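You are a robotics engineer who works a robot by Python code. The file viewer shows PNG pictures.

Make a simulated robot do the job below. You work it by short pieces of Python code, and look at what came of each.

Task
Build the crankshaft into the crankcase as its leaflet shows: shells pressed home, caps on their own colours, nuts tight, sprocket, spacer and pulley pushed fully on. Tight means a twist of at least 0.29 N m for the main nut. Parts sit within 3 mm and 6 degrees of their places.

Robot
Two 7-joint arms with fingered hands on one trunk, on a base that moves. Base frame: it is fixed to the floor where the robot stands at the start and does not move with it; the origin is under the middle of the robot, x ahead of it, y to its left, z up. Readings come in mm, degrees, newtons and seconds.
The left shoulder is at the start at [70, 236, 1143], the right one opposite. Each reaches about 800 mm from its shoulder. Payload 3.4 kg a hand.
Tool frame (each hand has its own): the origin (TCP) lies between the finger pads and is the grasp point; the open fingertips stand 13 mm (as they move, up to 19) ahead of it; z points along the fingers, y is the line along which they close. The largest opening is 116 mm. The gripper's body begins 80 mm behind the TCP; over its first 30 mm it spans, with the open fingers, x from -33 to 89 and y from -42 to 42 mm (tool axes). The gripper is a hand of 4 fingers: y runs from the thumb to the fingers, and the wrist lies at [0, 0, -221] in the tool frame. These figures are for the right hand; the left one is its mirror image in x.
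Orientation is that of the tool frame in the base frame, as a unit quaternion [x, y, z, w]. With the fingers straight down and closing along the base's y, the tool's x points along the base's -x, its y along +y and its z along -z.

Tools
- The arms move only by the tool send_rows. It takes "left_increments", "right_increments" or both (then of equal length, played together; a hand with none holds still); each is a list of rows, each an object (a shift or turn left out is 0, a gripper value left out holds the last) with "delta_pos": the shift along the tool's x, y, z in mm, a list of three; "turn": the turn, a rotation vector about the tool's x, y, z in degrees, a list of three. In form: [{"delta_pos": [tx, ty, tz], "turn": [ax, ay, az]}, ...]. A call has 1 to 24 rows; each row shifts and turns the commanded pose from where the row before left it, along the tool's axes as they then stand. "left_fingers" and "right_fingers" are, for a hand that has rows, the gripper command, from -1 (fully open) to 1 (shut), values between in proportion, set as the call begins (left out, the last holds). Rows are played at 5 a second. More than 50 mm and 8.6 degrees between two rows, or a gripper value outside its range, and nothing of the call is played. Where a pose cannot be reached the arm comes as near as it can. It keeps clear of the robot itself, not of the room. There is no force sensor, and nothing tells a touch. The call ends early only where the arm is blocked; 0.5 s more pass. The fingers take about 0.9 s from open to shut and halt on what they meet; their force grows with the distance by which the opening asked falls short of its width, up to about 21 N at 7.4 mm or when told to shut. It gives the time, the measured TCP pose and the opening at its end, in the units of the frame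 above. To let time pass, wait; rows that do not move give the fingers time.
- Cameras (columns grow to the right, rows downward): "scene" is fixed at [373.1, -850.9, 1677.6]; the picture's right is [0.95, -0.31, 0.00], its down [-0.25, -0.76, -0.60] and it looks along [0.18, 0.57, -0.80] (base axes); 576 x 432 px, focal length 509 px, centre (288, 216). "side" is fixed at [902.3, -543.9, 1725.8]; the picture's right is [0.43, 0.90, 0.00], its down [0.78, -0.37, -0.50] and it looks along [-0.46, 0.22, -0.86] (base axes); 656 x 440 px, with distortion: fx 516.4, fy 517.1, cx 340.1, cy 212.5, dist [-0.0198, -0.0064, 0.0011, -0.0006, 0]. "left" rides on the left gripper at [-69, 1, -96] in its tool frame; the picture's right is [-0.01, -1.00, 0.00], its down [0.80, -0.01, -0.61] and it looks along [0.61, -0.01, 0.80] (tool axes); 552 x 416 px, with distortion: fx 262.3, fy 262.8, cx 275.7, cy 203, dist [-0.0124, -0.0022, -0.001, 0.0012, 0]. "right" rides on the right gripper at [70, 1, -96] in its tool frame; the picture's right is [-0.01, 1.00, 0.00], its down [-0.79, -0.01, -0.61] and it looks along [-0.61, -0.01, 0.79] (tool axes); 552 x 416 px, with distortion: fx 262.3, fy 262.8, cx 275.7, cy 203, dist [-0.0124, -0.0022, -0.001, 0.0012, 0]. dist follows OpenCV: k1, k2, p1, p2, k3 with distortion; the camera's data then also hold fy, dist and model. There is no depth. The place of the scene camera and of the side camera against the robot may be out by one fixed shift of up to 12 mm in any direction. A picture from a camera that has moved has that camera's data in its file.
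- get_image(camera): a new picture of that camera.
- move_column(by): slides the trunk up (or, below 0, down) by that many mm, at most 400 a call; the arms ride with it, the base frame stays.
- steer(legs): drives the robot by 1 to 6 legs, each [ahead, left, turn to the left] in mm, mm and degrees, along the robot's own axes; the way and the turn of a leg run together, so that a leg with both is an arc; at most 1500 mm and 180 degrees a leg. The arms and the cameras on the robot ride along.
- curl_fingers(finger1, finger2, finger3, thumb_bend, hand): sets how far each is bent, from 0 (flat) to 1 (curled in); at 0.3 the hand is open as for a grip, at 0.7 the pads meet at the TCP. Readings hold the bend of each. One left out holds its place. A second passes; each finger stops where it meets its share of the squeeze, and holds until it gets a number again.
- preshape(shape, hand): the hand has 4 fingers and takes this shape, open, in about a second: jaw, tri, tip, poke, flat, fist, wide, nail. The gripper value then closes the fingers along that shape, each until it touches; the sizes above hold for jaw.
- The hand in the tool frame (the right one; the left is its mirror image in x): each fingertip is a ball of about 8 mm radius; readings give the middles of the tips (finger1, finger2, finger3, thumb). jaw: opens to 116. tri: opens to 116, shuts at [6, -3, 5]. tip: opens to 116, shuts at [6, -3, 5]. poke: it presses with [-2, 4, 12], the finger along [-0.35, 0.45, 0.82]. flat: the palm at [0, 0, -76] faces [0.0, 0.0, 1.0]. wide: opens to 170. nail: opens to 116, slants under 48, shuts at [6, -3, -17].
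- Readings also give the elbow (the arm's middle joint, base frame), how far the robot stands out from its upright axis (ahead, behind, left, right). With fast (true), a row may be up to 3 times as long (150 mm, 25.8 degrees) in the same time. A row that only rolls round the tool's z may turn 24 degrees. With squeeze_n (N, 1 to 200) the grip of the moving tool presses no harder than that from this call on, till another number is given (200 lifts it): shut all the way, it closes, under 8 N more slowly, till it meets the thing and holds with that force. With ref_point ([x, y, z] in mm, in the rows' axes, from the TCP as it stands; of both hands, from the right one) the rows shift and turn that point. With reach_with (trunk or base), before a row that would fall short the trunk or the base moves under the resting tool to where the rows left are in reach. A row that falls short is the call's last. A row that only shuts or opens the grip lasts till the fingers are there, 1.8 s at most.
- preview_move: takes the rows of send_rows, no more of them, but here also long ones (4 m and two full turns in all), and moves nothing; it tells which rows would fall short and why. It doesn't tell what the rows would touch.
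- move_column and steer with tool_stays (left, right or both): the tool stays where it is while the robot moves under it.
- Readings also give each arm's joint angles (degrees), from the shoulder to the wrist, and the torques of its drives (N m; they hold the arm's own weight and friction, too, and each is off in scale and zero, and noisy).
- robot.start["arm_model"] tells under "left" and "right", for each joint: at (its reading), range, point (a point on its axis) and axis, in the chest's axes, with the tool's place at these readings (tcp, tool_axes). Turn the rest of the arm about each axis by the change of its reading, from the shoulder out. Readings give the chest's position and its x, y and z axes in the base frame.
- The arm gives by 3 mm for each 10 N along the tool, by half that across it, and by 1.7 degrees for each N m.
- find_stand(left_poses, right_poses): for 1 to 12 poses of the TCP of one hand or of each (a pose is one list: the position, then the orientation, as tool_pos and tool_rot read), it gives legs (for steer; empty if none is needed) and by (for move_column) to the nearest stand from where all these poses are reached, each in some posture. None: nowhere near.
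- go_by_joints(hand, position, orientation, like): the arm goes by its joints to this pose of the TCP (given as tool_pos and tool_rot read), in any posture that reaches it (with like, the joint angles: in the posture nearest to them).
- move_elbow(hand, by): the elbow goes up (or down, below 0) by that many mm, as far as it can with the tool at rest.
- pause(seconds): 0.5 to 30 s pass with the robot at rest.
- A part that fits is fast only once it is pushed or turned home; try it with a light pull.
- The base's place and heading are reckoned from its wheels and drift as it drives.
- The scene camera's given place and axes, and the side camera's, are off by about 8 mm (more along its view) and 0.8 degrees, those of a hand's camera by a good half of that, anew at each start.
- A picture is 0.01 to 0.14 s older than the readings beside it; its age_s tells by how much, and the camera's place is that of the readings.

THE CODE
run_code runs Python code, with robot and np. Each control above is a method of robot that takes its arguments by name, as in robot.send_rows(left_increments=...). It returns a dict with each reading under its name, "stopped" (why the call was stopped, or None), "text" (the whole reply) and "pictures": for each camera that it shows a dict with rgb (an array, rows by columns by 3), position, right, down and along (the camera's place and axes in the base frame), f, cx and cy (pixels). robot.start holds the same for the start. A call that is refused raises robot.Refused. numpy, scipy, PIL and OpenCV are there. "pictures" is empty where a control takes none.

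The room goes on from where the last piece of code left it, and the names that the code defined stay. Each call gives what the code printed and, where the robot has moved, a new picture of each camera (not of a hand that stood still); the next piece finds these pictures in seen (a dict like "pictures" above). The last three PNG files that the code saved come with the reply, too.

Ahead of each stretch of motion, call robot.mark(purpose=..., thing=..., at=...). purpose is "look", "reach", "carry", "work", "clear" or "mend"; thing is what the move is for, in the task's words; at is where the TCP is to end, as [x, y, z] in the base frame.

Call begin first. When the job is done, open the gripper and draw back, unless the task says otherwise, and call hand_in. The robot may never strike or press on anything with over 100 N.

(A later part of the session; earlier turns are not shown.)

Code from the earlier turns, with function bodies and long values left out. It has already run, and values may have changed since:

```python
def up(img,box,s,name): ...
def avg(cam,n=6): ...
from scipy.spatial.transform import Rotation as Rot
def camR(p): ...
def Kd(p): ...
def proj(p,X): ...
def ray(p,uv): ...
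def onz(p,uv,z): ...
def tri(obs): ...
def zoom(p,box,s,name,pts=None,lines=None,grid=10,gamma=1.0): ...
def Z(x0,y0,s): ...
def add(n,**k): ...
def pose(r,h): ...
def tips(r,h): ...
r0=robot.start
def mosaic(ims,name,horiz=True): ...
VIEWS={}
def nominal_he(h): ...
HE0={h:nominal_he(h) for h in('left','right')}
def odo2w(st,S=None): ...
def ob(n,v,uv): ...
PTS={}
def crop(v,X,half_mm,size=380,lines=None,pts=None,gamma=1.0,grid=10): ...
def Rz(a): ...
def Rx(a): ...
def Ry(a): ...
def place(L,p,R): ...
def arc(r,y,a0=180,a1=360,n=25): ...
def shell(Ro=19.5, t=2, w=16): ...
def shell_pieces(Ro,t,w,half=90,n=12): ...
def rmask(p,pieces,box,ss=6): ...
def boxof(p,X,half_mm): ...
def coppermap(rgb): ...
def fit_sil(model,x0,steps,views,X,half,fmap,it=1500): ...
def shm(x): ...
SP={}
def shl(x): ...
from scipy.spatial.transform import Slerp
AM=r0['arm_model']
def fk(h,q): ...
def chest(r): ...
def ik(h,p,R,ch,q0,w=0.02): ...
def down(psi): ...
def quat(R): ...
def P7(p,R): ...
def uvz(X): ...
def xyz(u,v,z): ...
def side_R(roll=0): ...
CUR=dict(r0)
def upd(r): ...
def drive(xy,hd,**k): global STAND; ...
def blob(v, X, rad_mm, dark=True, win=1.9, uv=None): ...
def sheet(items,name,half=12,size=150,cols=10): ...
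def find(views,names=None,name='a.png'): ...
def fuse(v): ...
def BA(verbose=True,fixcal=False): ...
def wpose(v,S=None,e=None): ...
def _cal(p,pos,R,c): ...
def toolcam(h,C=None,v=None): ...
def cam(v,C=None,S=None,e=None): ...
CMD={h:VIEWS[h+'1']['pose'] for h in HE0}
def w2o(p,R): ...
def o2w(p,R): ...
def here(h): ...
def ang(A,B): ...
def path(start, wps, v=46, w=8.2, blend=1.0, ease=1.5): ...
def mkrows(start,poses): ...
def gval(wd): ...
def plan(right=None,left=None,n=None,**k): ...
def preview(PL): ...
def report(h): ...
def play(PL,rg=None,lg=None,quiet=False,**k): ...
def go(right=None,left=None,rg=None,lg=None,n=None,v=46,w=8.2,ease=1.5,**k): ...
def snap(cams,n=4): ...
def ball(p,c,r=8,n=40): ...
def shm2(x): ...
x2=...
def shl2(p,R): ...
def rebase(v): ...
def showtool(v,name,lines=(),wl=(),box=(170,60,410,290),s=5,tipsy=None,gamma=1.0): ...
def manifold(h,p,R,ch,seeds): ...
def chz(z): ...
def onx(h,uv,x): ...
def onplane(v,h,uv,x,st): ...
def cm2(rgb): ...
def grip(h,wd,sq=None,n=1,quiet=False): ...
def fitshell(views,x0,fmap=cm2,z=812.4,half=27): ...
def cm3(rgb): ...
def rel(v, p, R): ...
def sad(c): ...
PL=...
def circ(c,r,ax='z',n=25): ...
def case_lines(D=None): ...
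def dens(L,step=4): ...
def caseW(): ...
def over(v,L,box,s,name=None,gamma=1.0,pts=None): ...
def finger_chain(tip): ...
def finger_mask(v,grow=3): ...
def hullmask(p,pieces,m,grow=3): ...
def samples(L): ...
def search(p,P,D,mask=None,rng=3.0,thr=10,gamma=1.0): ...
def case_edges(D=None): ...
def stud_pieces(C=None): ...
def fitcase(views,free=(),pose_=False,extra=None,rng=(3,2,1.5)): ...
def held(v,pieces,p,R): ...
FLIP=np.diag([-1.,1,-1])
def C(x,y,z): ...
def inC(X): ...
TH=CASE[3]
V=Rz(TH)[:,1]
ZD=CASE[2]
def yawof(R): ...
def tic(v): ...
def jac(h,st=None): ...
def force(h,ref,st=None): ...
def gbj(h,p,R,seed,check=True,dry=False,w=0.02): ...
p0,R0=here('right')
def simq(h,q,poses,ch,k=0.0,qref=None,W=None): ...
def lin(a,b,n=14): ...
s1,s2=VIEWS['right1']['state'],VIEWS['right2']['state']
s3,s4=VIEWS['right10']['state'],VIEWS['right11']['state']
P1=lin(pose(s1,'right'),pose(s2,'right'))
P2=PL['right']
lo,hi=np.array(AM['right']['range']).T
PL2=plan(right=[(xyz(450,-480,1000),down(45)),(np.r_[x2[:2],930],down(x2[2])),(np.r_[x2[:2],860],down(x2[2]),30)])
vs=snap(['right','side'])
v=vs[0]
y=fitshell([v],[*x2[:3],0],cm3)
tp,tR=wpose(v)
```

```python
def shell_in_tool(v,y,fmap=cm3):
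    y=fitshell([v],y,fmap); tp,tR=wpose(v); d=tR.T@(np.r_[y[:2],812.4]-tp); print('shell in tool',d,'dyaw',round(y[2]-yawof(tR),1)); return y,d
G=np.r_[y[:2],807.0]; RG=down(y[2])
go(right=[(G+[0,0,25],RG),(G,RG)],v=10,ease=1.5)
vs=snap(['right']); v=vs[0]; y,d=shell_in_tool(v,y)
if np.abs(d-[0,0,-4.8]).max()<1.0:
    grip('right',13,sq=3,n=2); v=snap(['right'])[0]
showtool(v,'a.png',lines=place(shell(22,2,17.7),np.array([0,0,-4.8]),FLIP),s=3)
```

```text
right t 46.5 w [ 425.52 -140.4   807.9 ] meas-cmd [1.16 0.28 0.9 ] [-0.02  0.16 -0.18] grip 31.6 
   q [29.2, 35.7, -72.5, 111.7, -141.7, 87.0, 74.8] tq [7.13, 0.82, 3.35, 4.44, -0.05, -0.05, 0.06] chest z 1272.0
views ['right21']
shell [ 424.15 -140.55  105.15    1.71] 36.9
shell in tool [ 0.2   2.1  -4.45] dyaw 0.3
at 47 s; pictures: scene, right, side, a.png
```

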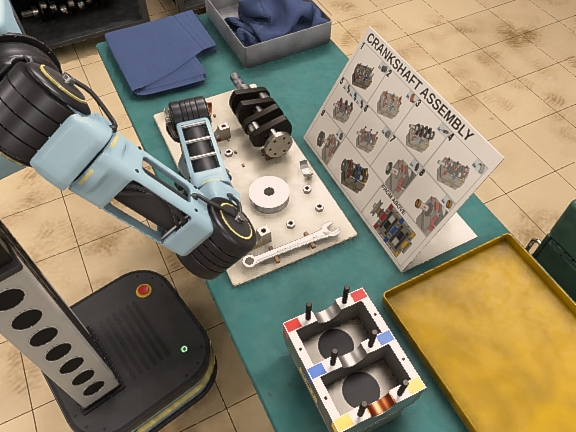

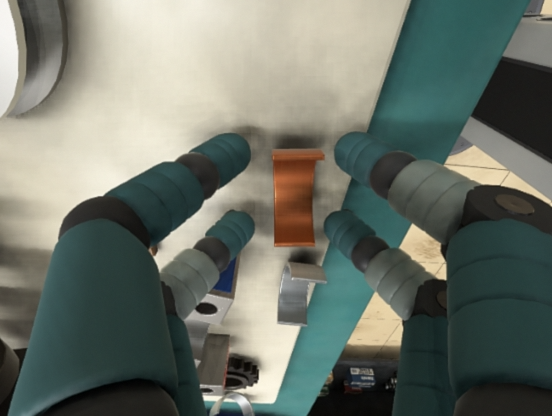

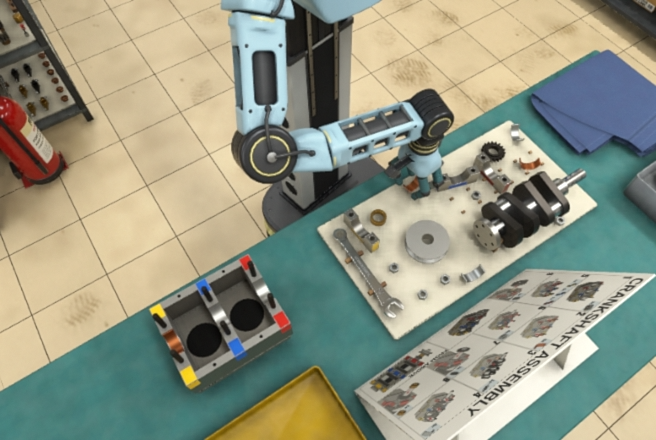

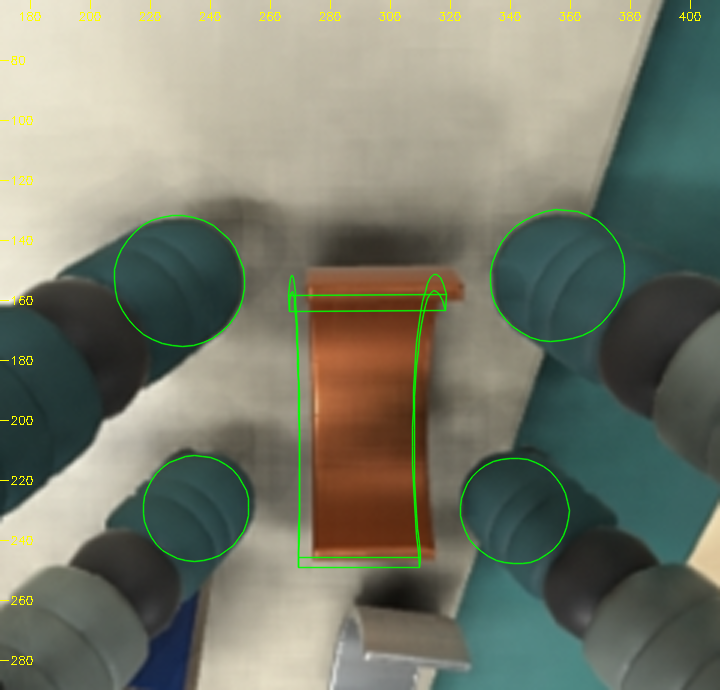

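```python
def nudge(h,d,dyaw=0):
    p,R=here(h); return (p+R@np.array(d,float),Rz(dyaw)@R)
go(right=[nudge('right',[0.5,1.9,0.4])],v=5,ease=0.3,n=1)
grip('right',13,sq=3,n=2); v=snap(['right'])[0]
showtool(v,'a.png',lines=place(shell(22,2,17.7),np.array([0,0,-4.8]),FLIP),s=3)
```

```text
right t 47.1 w [ 423.21 -142.49  808.8 ] meas-cmd [ 0.57 -0.83  2.2 ] [-0.09  0.07 -0.34] grip 31.6 
   q [29.0, 35.8, -72.7, 111.9, -142.0, 87.0, 75.0] tq [6.96, 0.79, 3.41, 4.87, -0.02, 0.09, 0.06] chest z 1272.0
right t 48.4 w [ 423.01 -142.29  808.8 ] meas-cmd [ 0.37 -0.63  2.2 ] [-0.02  0.16 -0.34] grip 15.8 
   q [29.0, 35.7, -72.7, 111.9, -142.0, 87.0, 75.1] tq [7.25, 1.28, 3.5, 4.7, 0.02, 0.02, 0.01] chest z 1272.0
   tips [[18.8, 16.2, 4.4], [-19.0, 15.9, 4.6], [-18.4, -14.8, 5.5], [18.8, -15.2, 3.8]]
views ['right22']
at 48 s; pictures: scene, right, side, a.png
```

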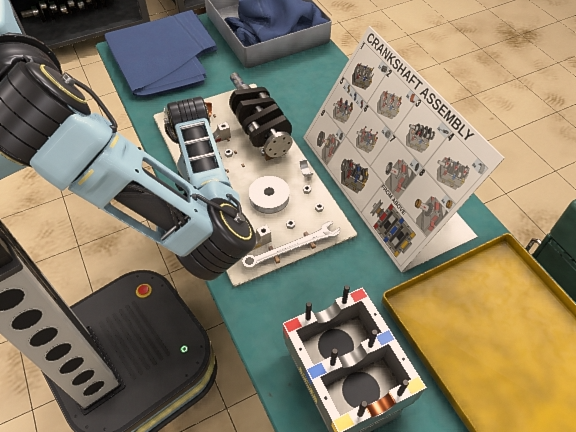

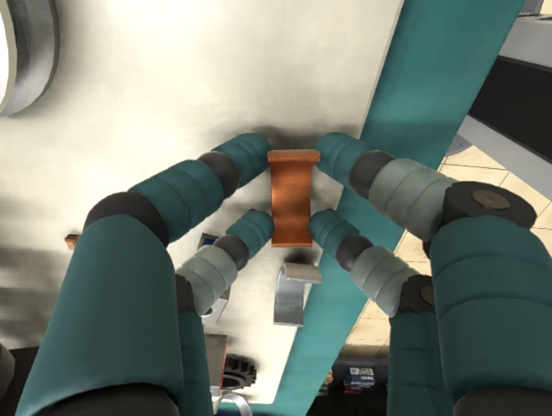

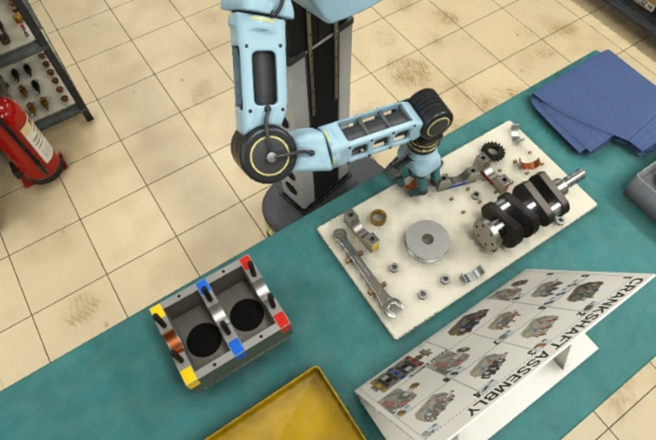

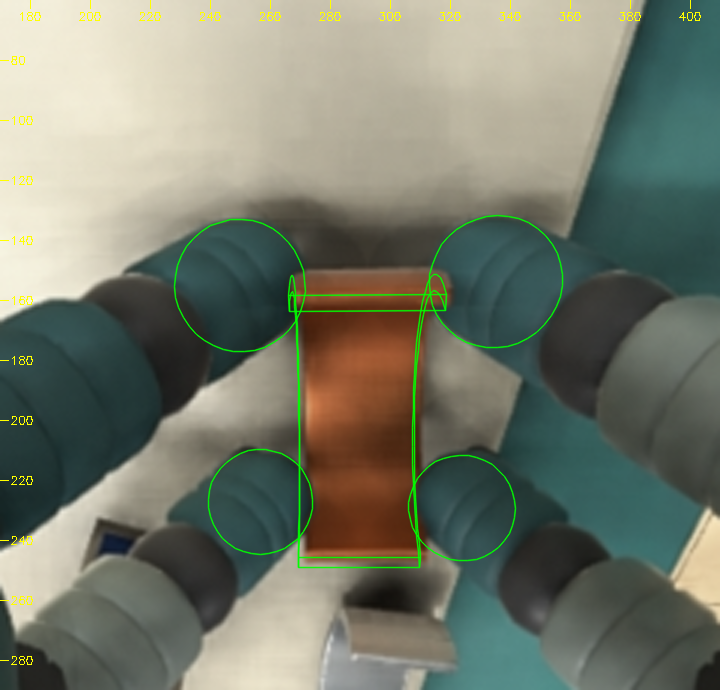

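```python
p0,R0=here('right')
robot.mark(purpose='carry',thing='second lower shell',at=C(0,0,8).tolist())
go(right=[(p0+[0,0,25],R0,18),(p0+[10,-20,110],down(98)),(xyz(470,-480,1005),down(40)),(C(0,20,100),down(TH)),(C(0,0.7,80),down(TH),25),(C(0,0.7,50),down(TH),20),(C(0,0.7,19),down(TH),12)])
vs=snap(['right']); v=vs[0]; fitcase([v],extra={v:held(v,shell_pieces(22,2,17.7),[0,0,-4],FLIP)}); tic(v)
over(v,caseW()+held(v,shell(22,2,17.7),[0,0.5,-3.8],FLIP),(200,40,400,290),4,'a.png')
```

```text
right t 54.1 w [ 567.79 -606.36  921.1 ] meas-cmd [ 1.11 -0.97  2.04] [ 0.01 -0.11 -0.1 ] grip 16.2 
   q [23.4, 106.7, -63.6, 95.7, -74.9, 50.5, 90.6] tq [3.72, 12.43, 4.35, -1.05, -0.01, -0.03, 0.06] chest z 1274.8
views ['right23']
right23 91 med px 0.32 [ 0.74 -0.57 -0.03  0.06 -0.03  0.06]
tool in case [ 1.39 -1.7  21.36] [ 0.12 -0.13  0.05] cmd [ 0.   0.7 19. ]
at 54 s; pictures: scene, right, side, a.png
```

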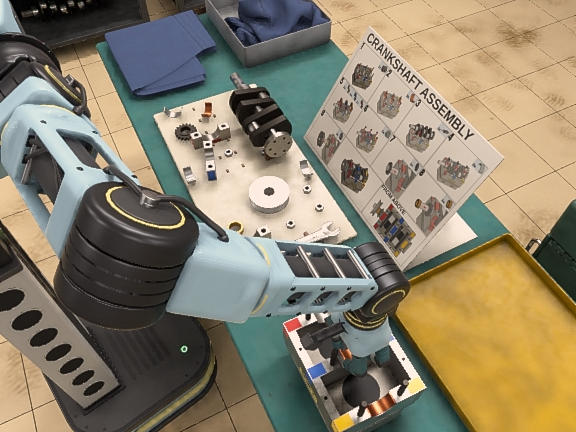

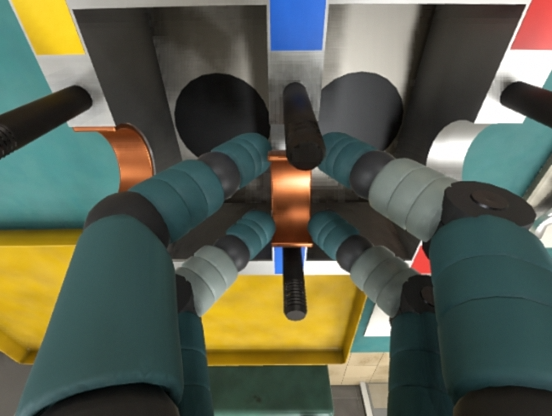

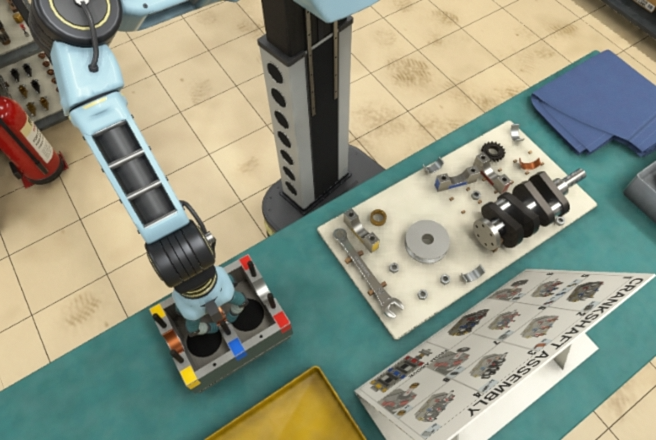

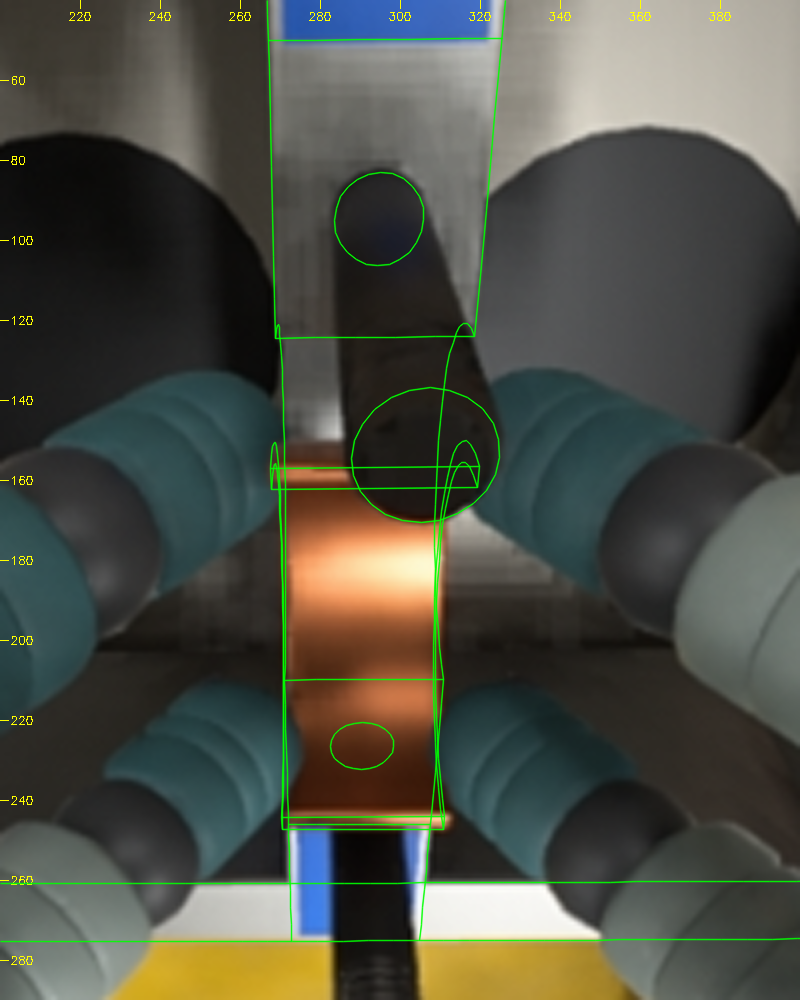

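```python
p,R=rel(v,C(0.3,-0.7,9.0),down(TH)); p0,_=here('right')
go(right=[(np.r_[p[:2],p0[2]-5],R),(p,R)],v=8,ease=1)
grip('right',30,sq=15)
vs=snap(['right']); v=vs[0]; fitcase([v]); tic(v)
over(v,place(shell(22.2,2,17.7),C(0,0,0),Rz(TH))[4:],(230,110,360,260),5,'a.png',gamma=0.8)
```

```text
right t 55.1 w [ 566.19 -604.85  908.2 ] meas-cmd [ 0.72 -0.32  1.5 ] [ 0.12 -0.24  0.07] grip 16.2 
   q [22.6, 105.3, -64.1, 95.2, -75.9, 49.1, 91.3] tq [3.5, 11.47, 4.27, -0.99, -0.03, -0.05, 0.06] chest z 1274.8
right t 56.1 w [ 566.09 -604.75  908.1 ] meas-cmd [ 0.62 -0.22  1.4 ] [ 0.12 -0.24 -0.05] grip 29.5 
   q [22.6, 105.3, -64.1, 95.2, -75.9, 49.0, 91.3] tq [4.09, 12.16, 4.45, -1.11, 0.02, 0.02, 0.01] chest z 1274.8
   tips [[18.8, 22.7, 4.9], [-18.9, 23.3, 4.6], [-19.0, -21.9, 5.1], [19.3, -22.9, 5.5]]
views ['right24']
right24 115 med px 0.32 [ 0.38 -1.06  0.74  0.07 -0.01  0.07]
tool in case [-0.19  0.36  8.66] [ 0.1  -0.07  0.05] cmd [-1.09  1.7   6.64]
at 56 s; pictures: scene, right, side, a.png
```

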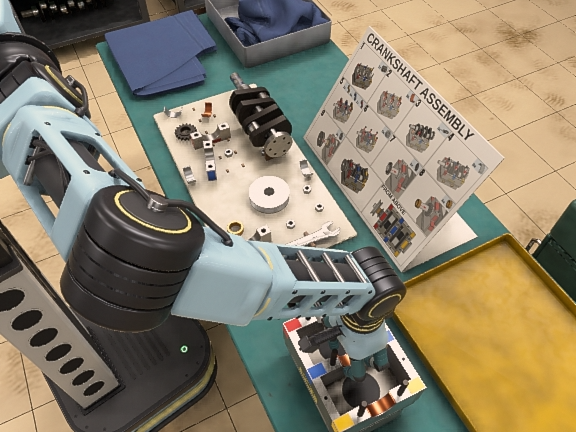

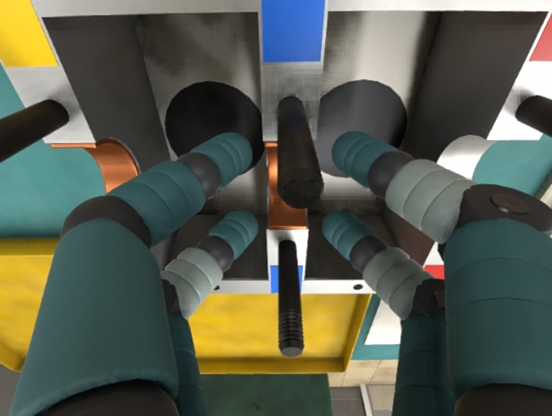

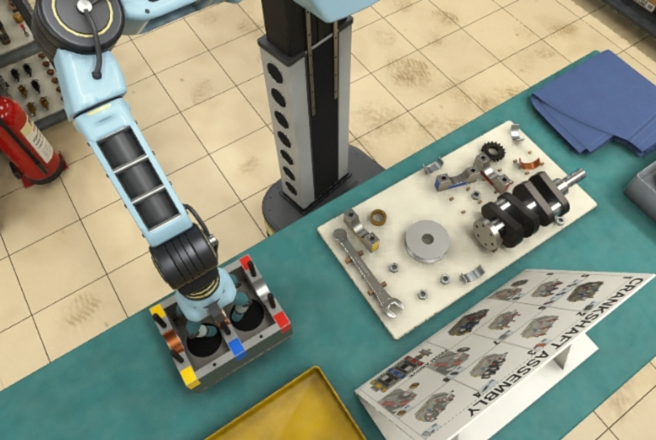

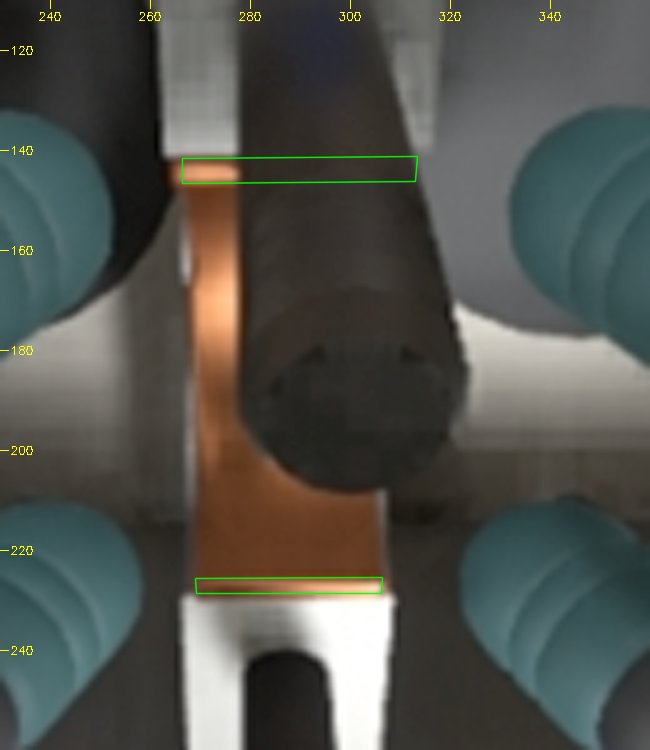

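```python
def press_shell(v,yc,name):
    robot.mark(purpose='work',thing=name,at=C(19,yc,-7).tolist())
    p,R=rel(v,C(19,yc,6),down(TH))
    go(right=[(p,R)],v=15,ease=1,quiet=True)
    upd(robot.curl_fingers(finger1=0.7,thumb_bend=0.7,hand='right')); print(CUR['right_fingertips'])
    ref=dict(CUR); assert abs(CUR['right_fingertips'][0][1])<11 and abs(CUR['right_fingertips'][3][1])<11
    go(right=[(p+[0,0,-10],R,8),(p+[0,0,-19.5],R,5)],ease=1); force('right',ref)
    w=snap(['right'])[0]; fitcase([w]); tic(w)
    over(w,place(shell(22.2,2,17.7),C(0,yc,0),Rz(TH))[4:],(240,85,350,235),5,'a.png',gamma=0.8)
press_shell(v,0,'second lower shell')
```

```text
[[19.1, 10.1, 5.4], [-18.9, 23.3, 4.6], [-18.1, -23.2, 4.8], [18.7, -7.3, 4.8]]
right t 59.8 w [ 586.5  -603.54  892.3 ] meas-cmd [ 1.96 -1.13  7.76] [-0.72  0.08  0.23] grip 0.7 
   q [22.0, 98.4, -60.5, 88.7, -80.1, 52.9, 92.3] tq [0.47, 4.09, -0.12, 2.01, 0.66, -0.17, 0.09] chest z 1275.6
   push on the world F [ -1.74   4.32 -19.8 ] M [-0.28 -0.44 -0.09]
views ['right25']
right25 78 med px 0.31 [-0.38  0.03  0.33  0.21  0.   -0.01]
tool in case [19.11 -0.06 -5.65] [-0.76  0.36  0.08] cmd [ 18.1    1.35 -15.52]
at 60 s; pictures: scene, right, side, a.png
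```

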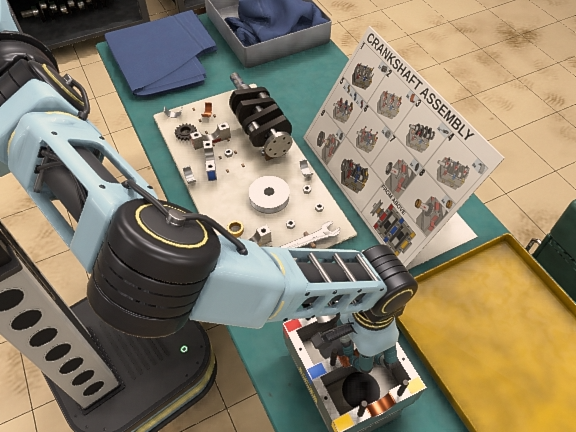

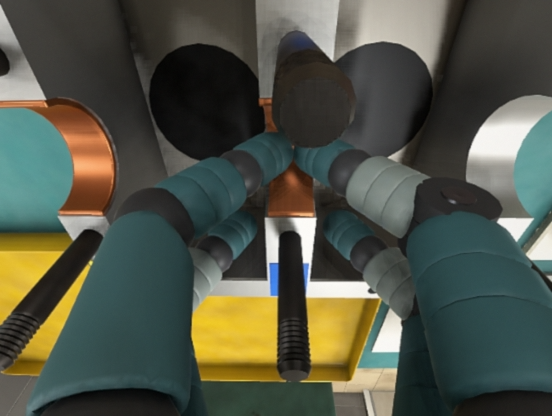

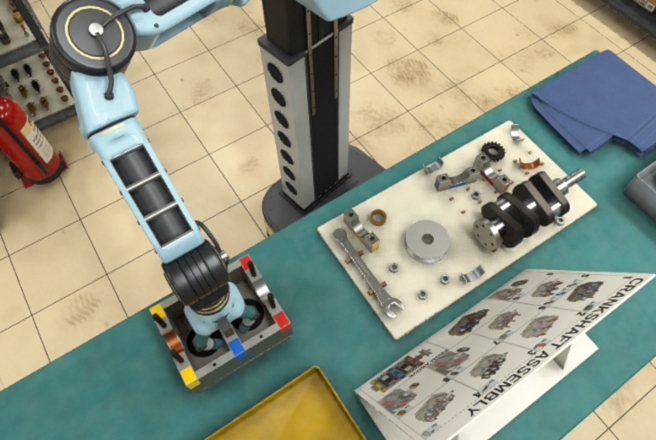

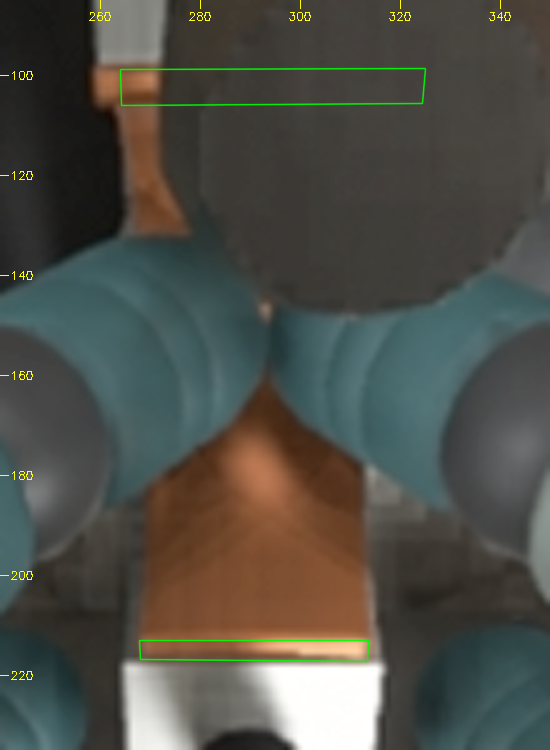

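```python
robot.mark(purpose='clear',thing='second lower shell',at=C(19,0,70).tolist())
p0,R0=here('right')
go(right=[(p0+[0,0,16],R0,10),(np.r_[p0[:2],ZD+70],R0)],rg=31)
v=snap(['right'])[0]; fitcase([v]); tic(v)
L=place(shell(22.2,2,17.7),C(0,0,0),Rz(TH))+place(shell(22.2,2,17.7),C(0,-84,0),Rz(TH))
mosaic([crop(v,C(0,0,-8),32,560,lines=L[4:6]),crop(v,C(0,0,-8),32,560),crop(v,C(0,-84,-8),32,560)],'a.png')
```

```text
right t 61.4 w [ 584.8  -603.04  970.2 ] meas-cmd [ 0.26 -0.63  0.14] [-0.03  0.13  0.23] grip 31.2 
   q [28.3, 108.6, -59.2, 96.0, -75.0, 60.1, 91.2] tq [4.47, 12.04, 5.21, -1.51, 0.08, 0.1, 0.0] chest z 1275.1
views ['right26']
right26 129 med px 0.17 [ 0.53 -0.88  0.54  0.   -0.05 -0.03]
tool in case [19.23 -0.21 71.4 ] [-0.29  0.23  0.07] cmd [18.1   1.35 70.  ]
at 61 s; pictures: scene, right, side, a.png
```

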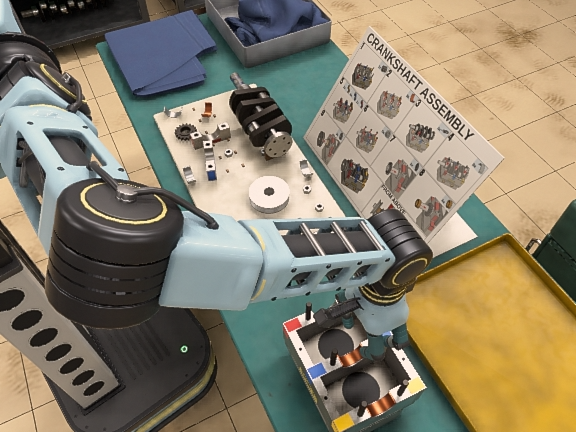

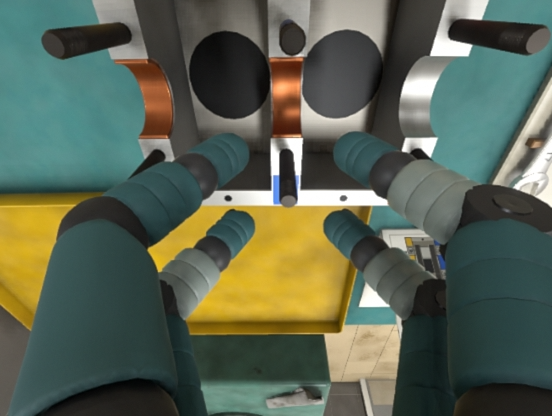

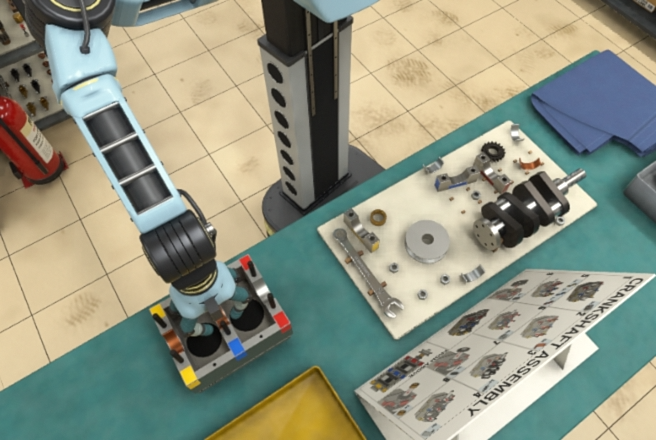

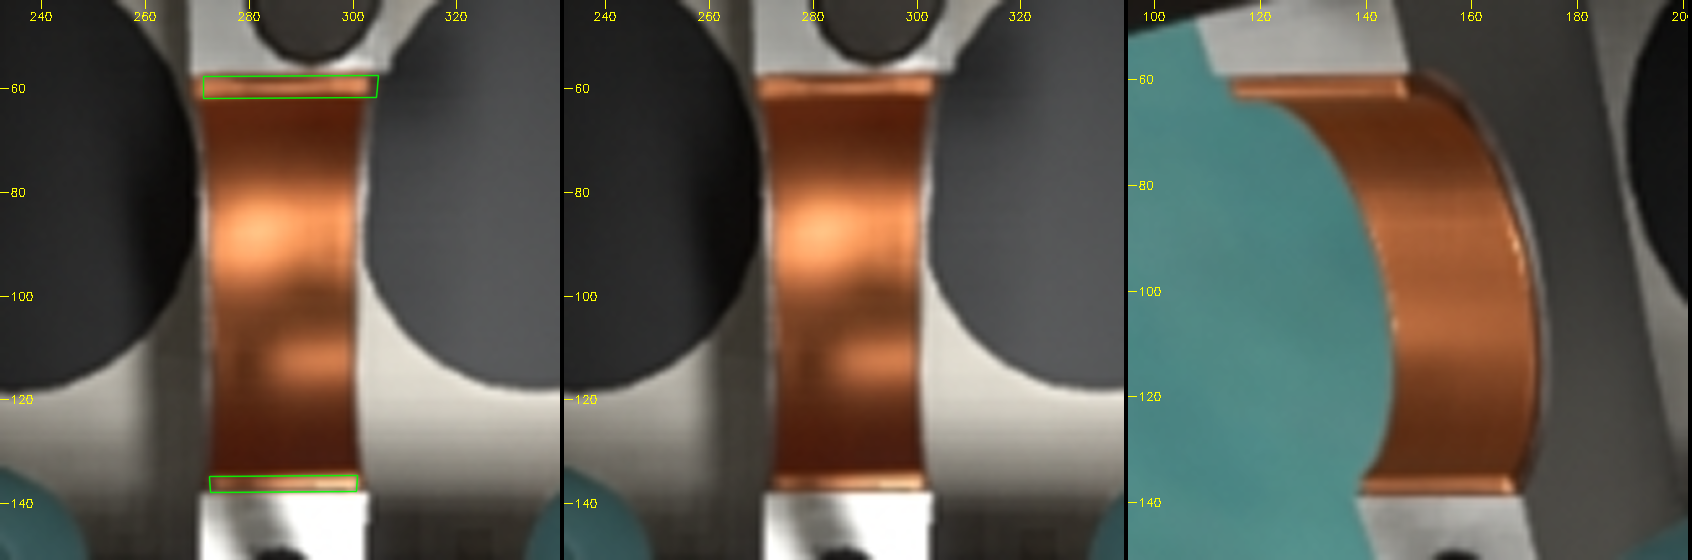

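```python
def column(by,stays=None):
    r=upd(robot.move_column(by=by,**({'tool_stays':stays} if stays else {})))
    for h in HE0:
        if stays not in(h,'both'): CMD[h]=(CMD[h][0]+[0,0,by],CMD[h][1])
    return r
x3=SP['Cu3']
robot.mark(purpose='reach',thing='third lower shell',at=[487,118,807.5])
PL=plan(right=[(C(15,15,100),down(TH+3)),(xyz(470,-400,1005),down(35)),(np.r_[x3[:2],1000],down(x3[2]))])
print([q.round(0) for q in simq('right',CUR['right_joint angles'],PL['right'],chest(CUR))[3::4]])
r=preview(PL)
```

```text
[array([ 29., 112., -51., 120., -83.,  64., 103.]), array([  31.,   76.,  -38.,  133., -104.,   94.,  124.]), array([  49.,   32.,  -56.,  116., -118.,  111.,  128.]), array([  63.,   -2.,  -67.,   77., -123.,  105.,  116.])]
PREVIEW 18 every row is in reach
right fingertips at the last pose, as now bent (base frame): [[458.0, 110.0, 996.0], [474.0, 145.0, 996.0], [517.0, 126.0, 996.0], [503.0, 92.0, 996.0]]
at 61 s; pictures: scene, side
```

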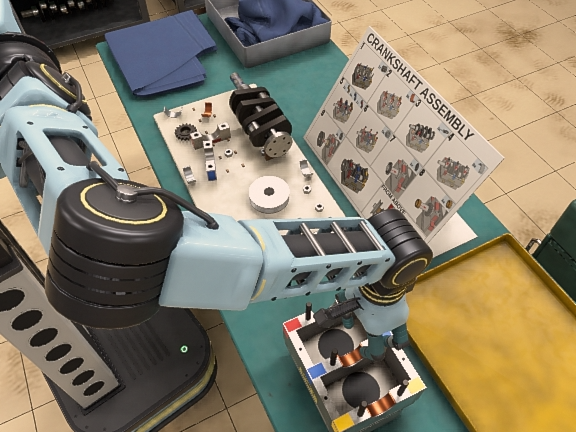

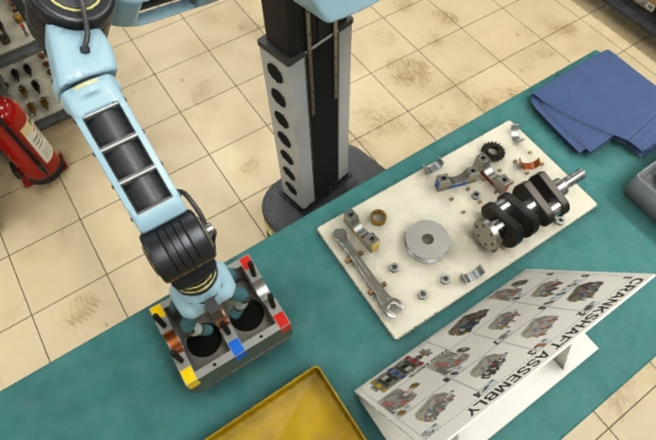

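```python
go(right=[(C(15,15,100),down(TH+3)),(xyz(545,-480,1025),down(15))])
v=snap(['right'],n=12)[0]; LV=v
zoom(VIEWS[v]['pic']['rgb'][::-1,::-1].copy(),(100,0,420,240),4.5,'a.png',grid=0)
```

```text
right t 63.5 w [ 603.6  -406.22 1025.1 ] meas-cmd [ 1.31 -0.42  0.1 ] [-0.13  0.1   0.03] grip 31.2 
   q [28.4, 87.4, -32.1, 113.7, -93.7, 87.8, 120.2] tq [7.2, 8.35, 6.0, 0.76, 0.06, 0.11, 0.04] chest z 1275.1
views ['right27']
at 63 s; pictures: scene, right, side, a.png
```

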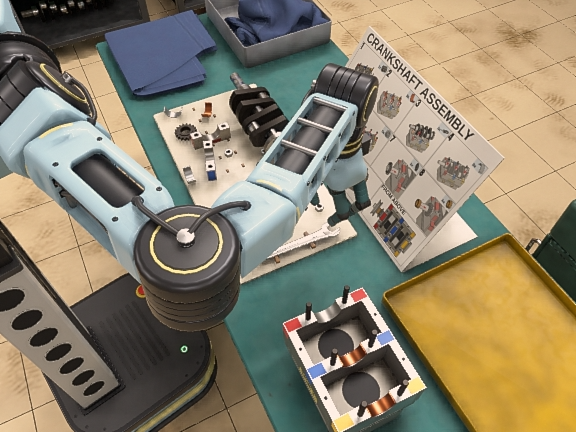

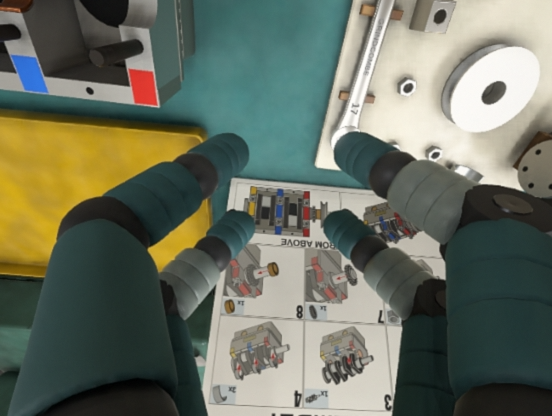

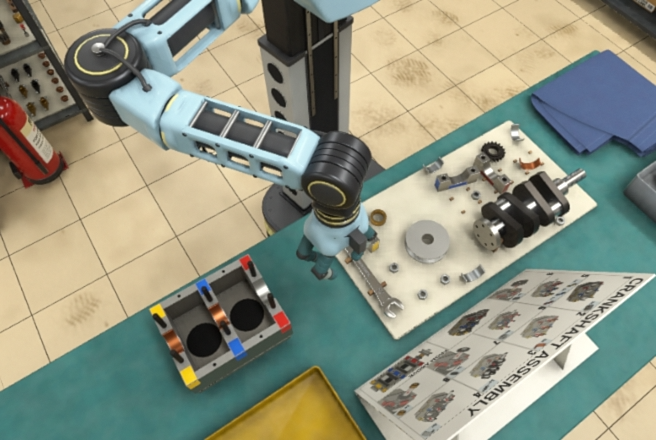

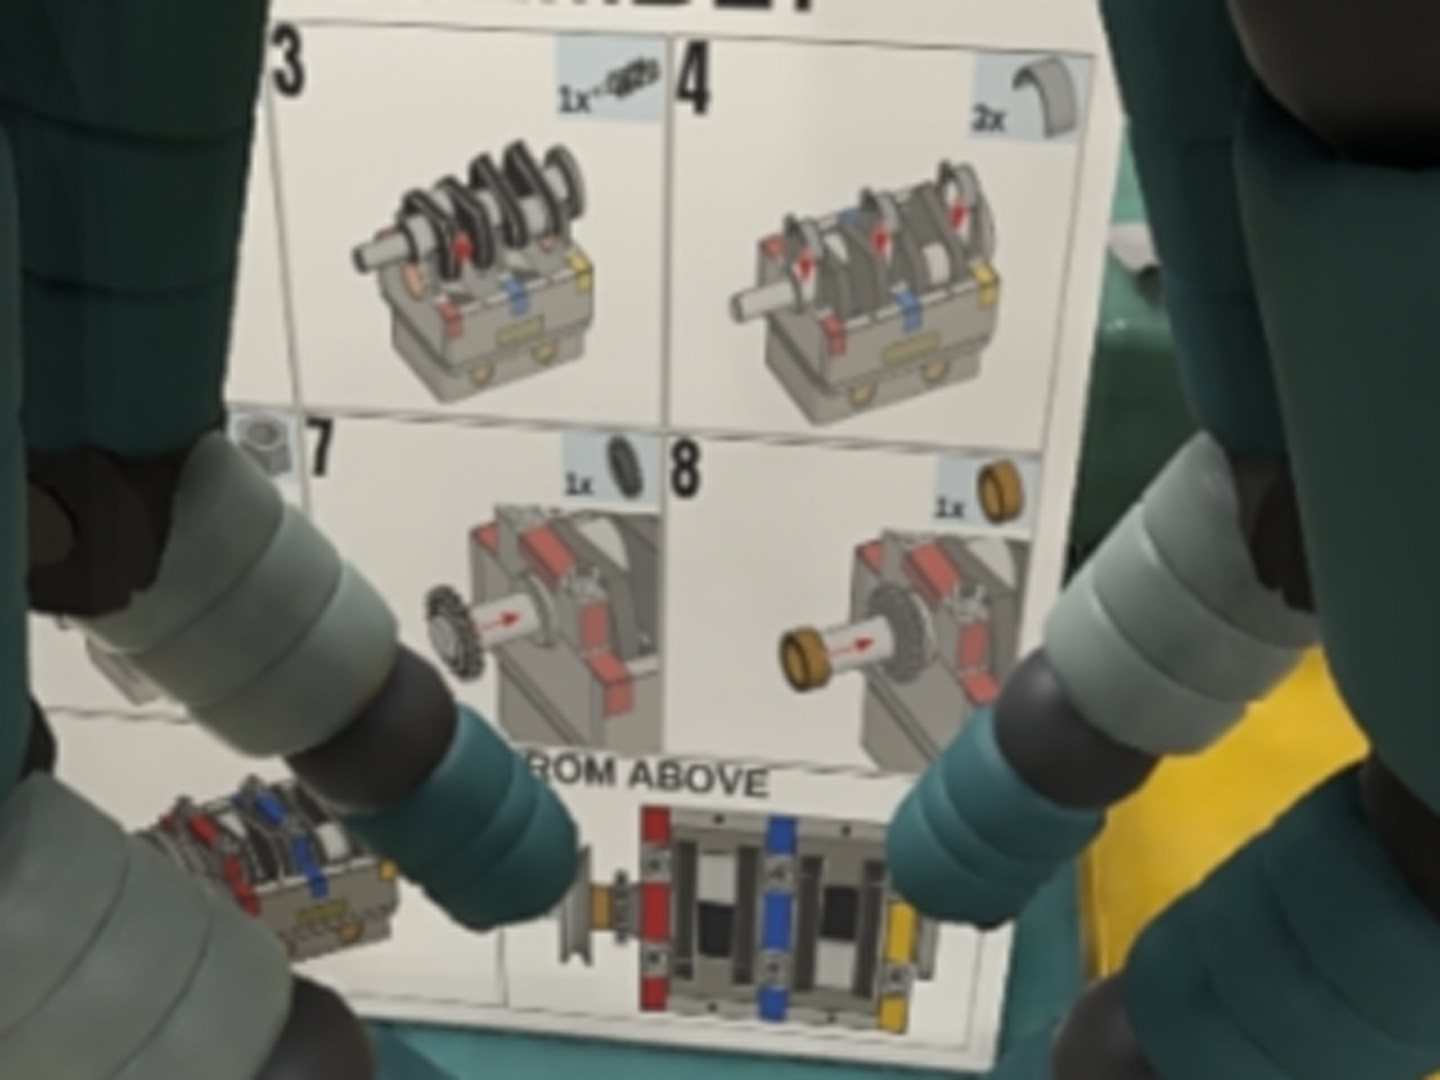

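```python
go(right=[(np.r_[x3[:2],1005],down(x3[2]))])
v0=snap(['right'])[0]
column(-105); report('right')
v=snap(['right','side'])[0]
y=fitshell([v],[*x3[:3],0],cm3); tp,tR=wpose(v); print('shell in tool',tR.T@(np.r_[y[:2],812.4]-tp),yawof(tR))
showtool(v,'a.png',wl=place(shell(22,2,17.7),np.r_[y[:2],812.4],Rz(y[2])@Ry(y[3])),s=2.4,box=(0,0,552,416))
```

```text
right t 67.8 w [ 490.08  113.7  1007.8 ] meas-cmd [ 2.84 -3.91  2.8 ] [ 0.06 -0.1   0.11] grip 31.2 
   q [74.5, -11.6, -76.9, 59.6, -111.5, 95.6, 112.0] tq [12.41, -1.4, 4.86, 2.39, 0.07, 0.11, 0.04] chest z 1273.2
views ['right28']
right t 69.7 w [488.88 113.81 901.1 ] meas-cmd [ 1.64 -3.81  1.1 ] [0.   0.   0.11] grip 31.2 
   q [74.2, -11.7, -76.8, 59.6, -111.9, 95.6, 111.9] tq [12.43, -2.18, 4.85, 2.42, -0.02, -0.01, 0.0] chest z 1172.1
views ['right29', 'side29']
shell [486.29 120.16  65.27   7.6 ] 175.2
shell in tool [-4.56  5.64 90.03] 66.45809306991677
at 70 s; pictures: scene, right, left, side, a.png
```

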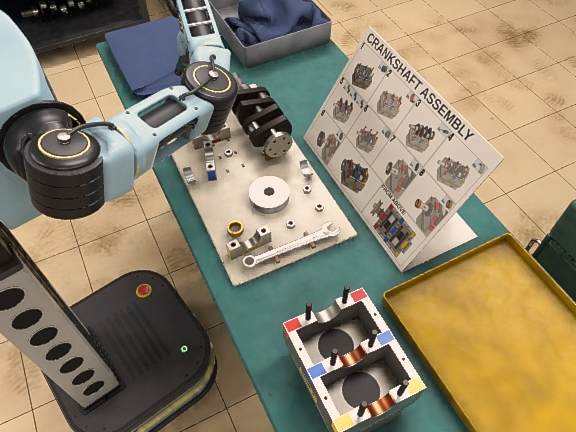

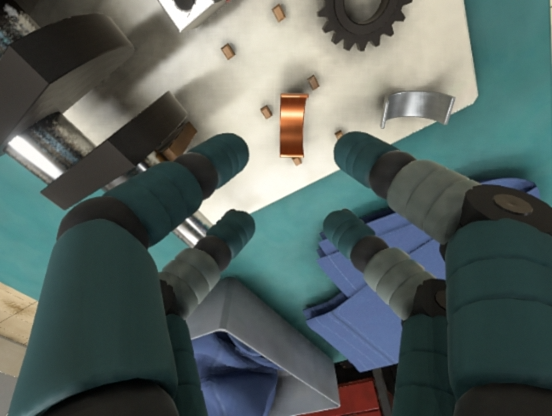

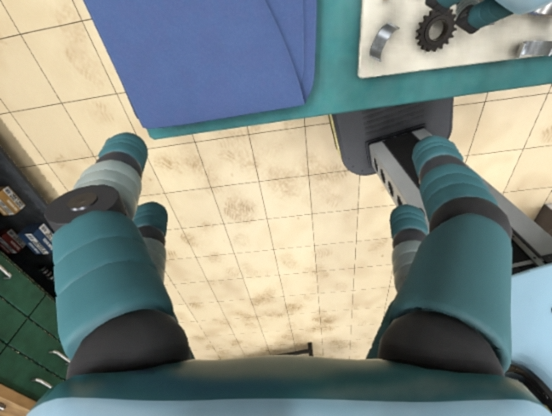

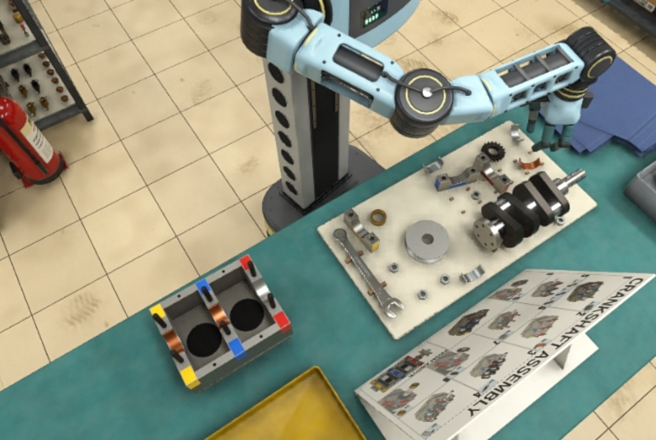

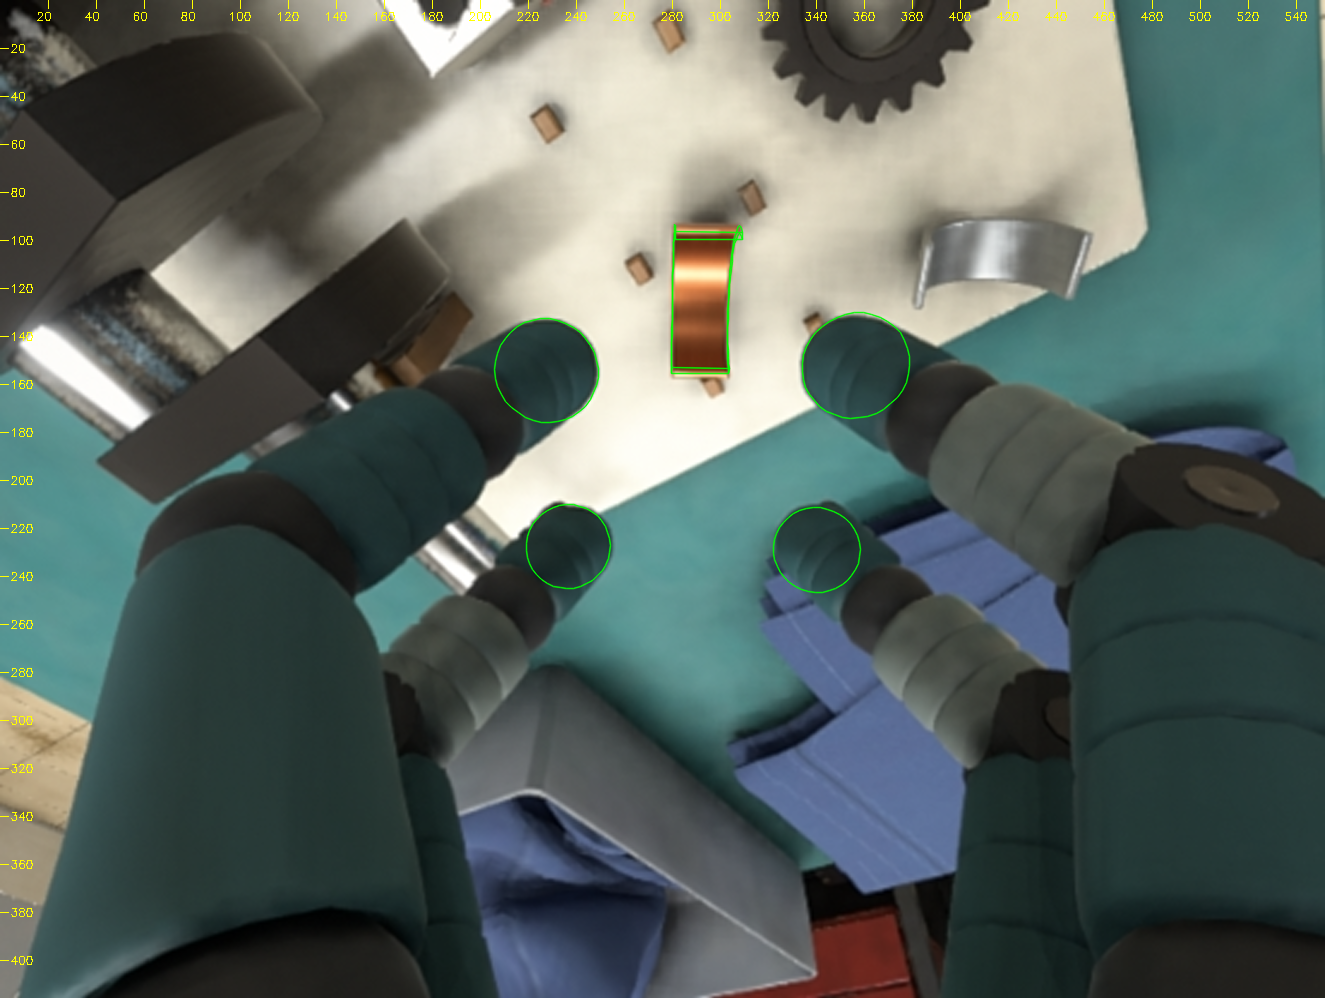

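```python
Cc=(PTS['nose']+PTS['flange'])/2
print(uvz(PTS['nose']),uvz(PTS['flange']))
mosaic([crop('side0',Cc,150,800,gamma=0.55),crop('scene0',Cc,150,800,gamma=0.55)],'a.png')
mosaic([zoom(VIEWS['right28']['pic'],(0,0,280,220),3,None,gamma=0.55,grid=20),zoom(VIEWS['right5']['pic'],(0,0,230,280),3,None,gamma=0.55,grid=20)],'b.png')
```

```text
[594.62 103.76 845.31] [ 594.55 -167.58  845.32]
at 70 s; pictures: a.png, b.png
```

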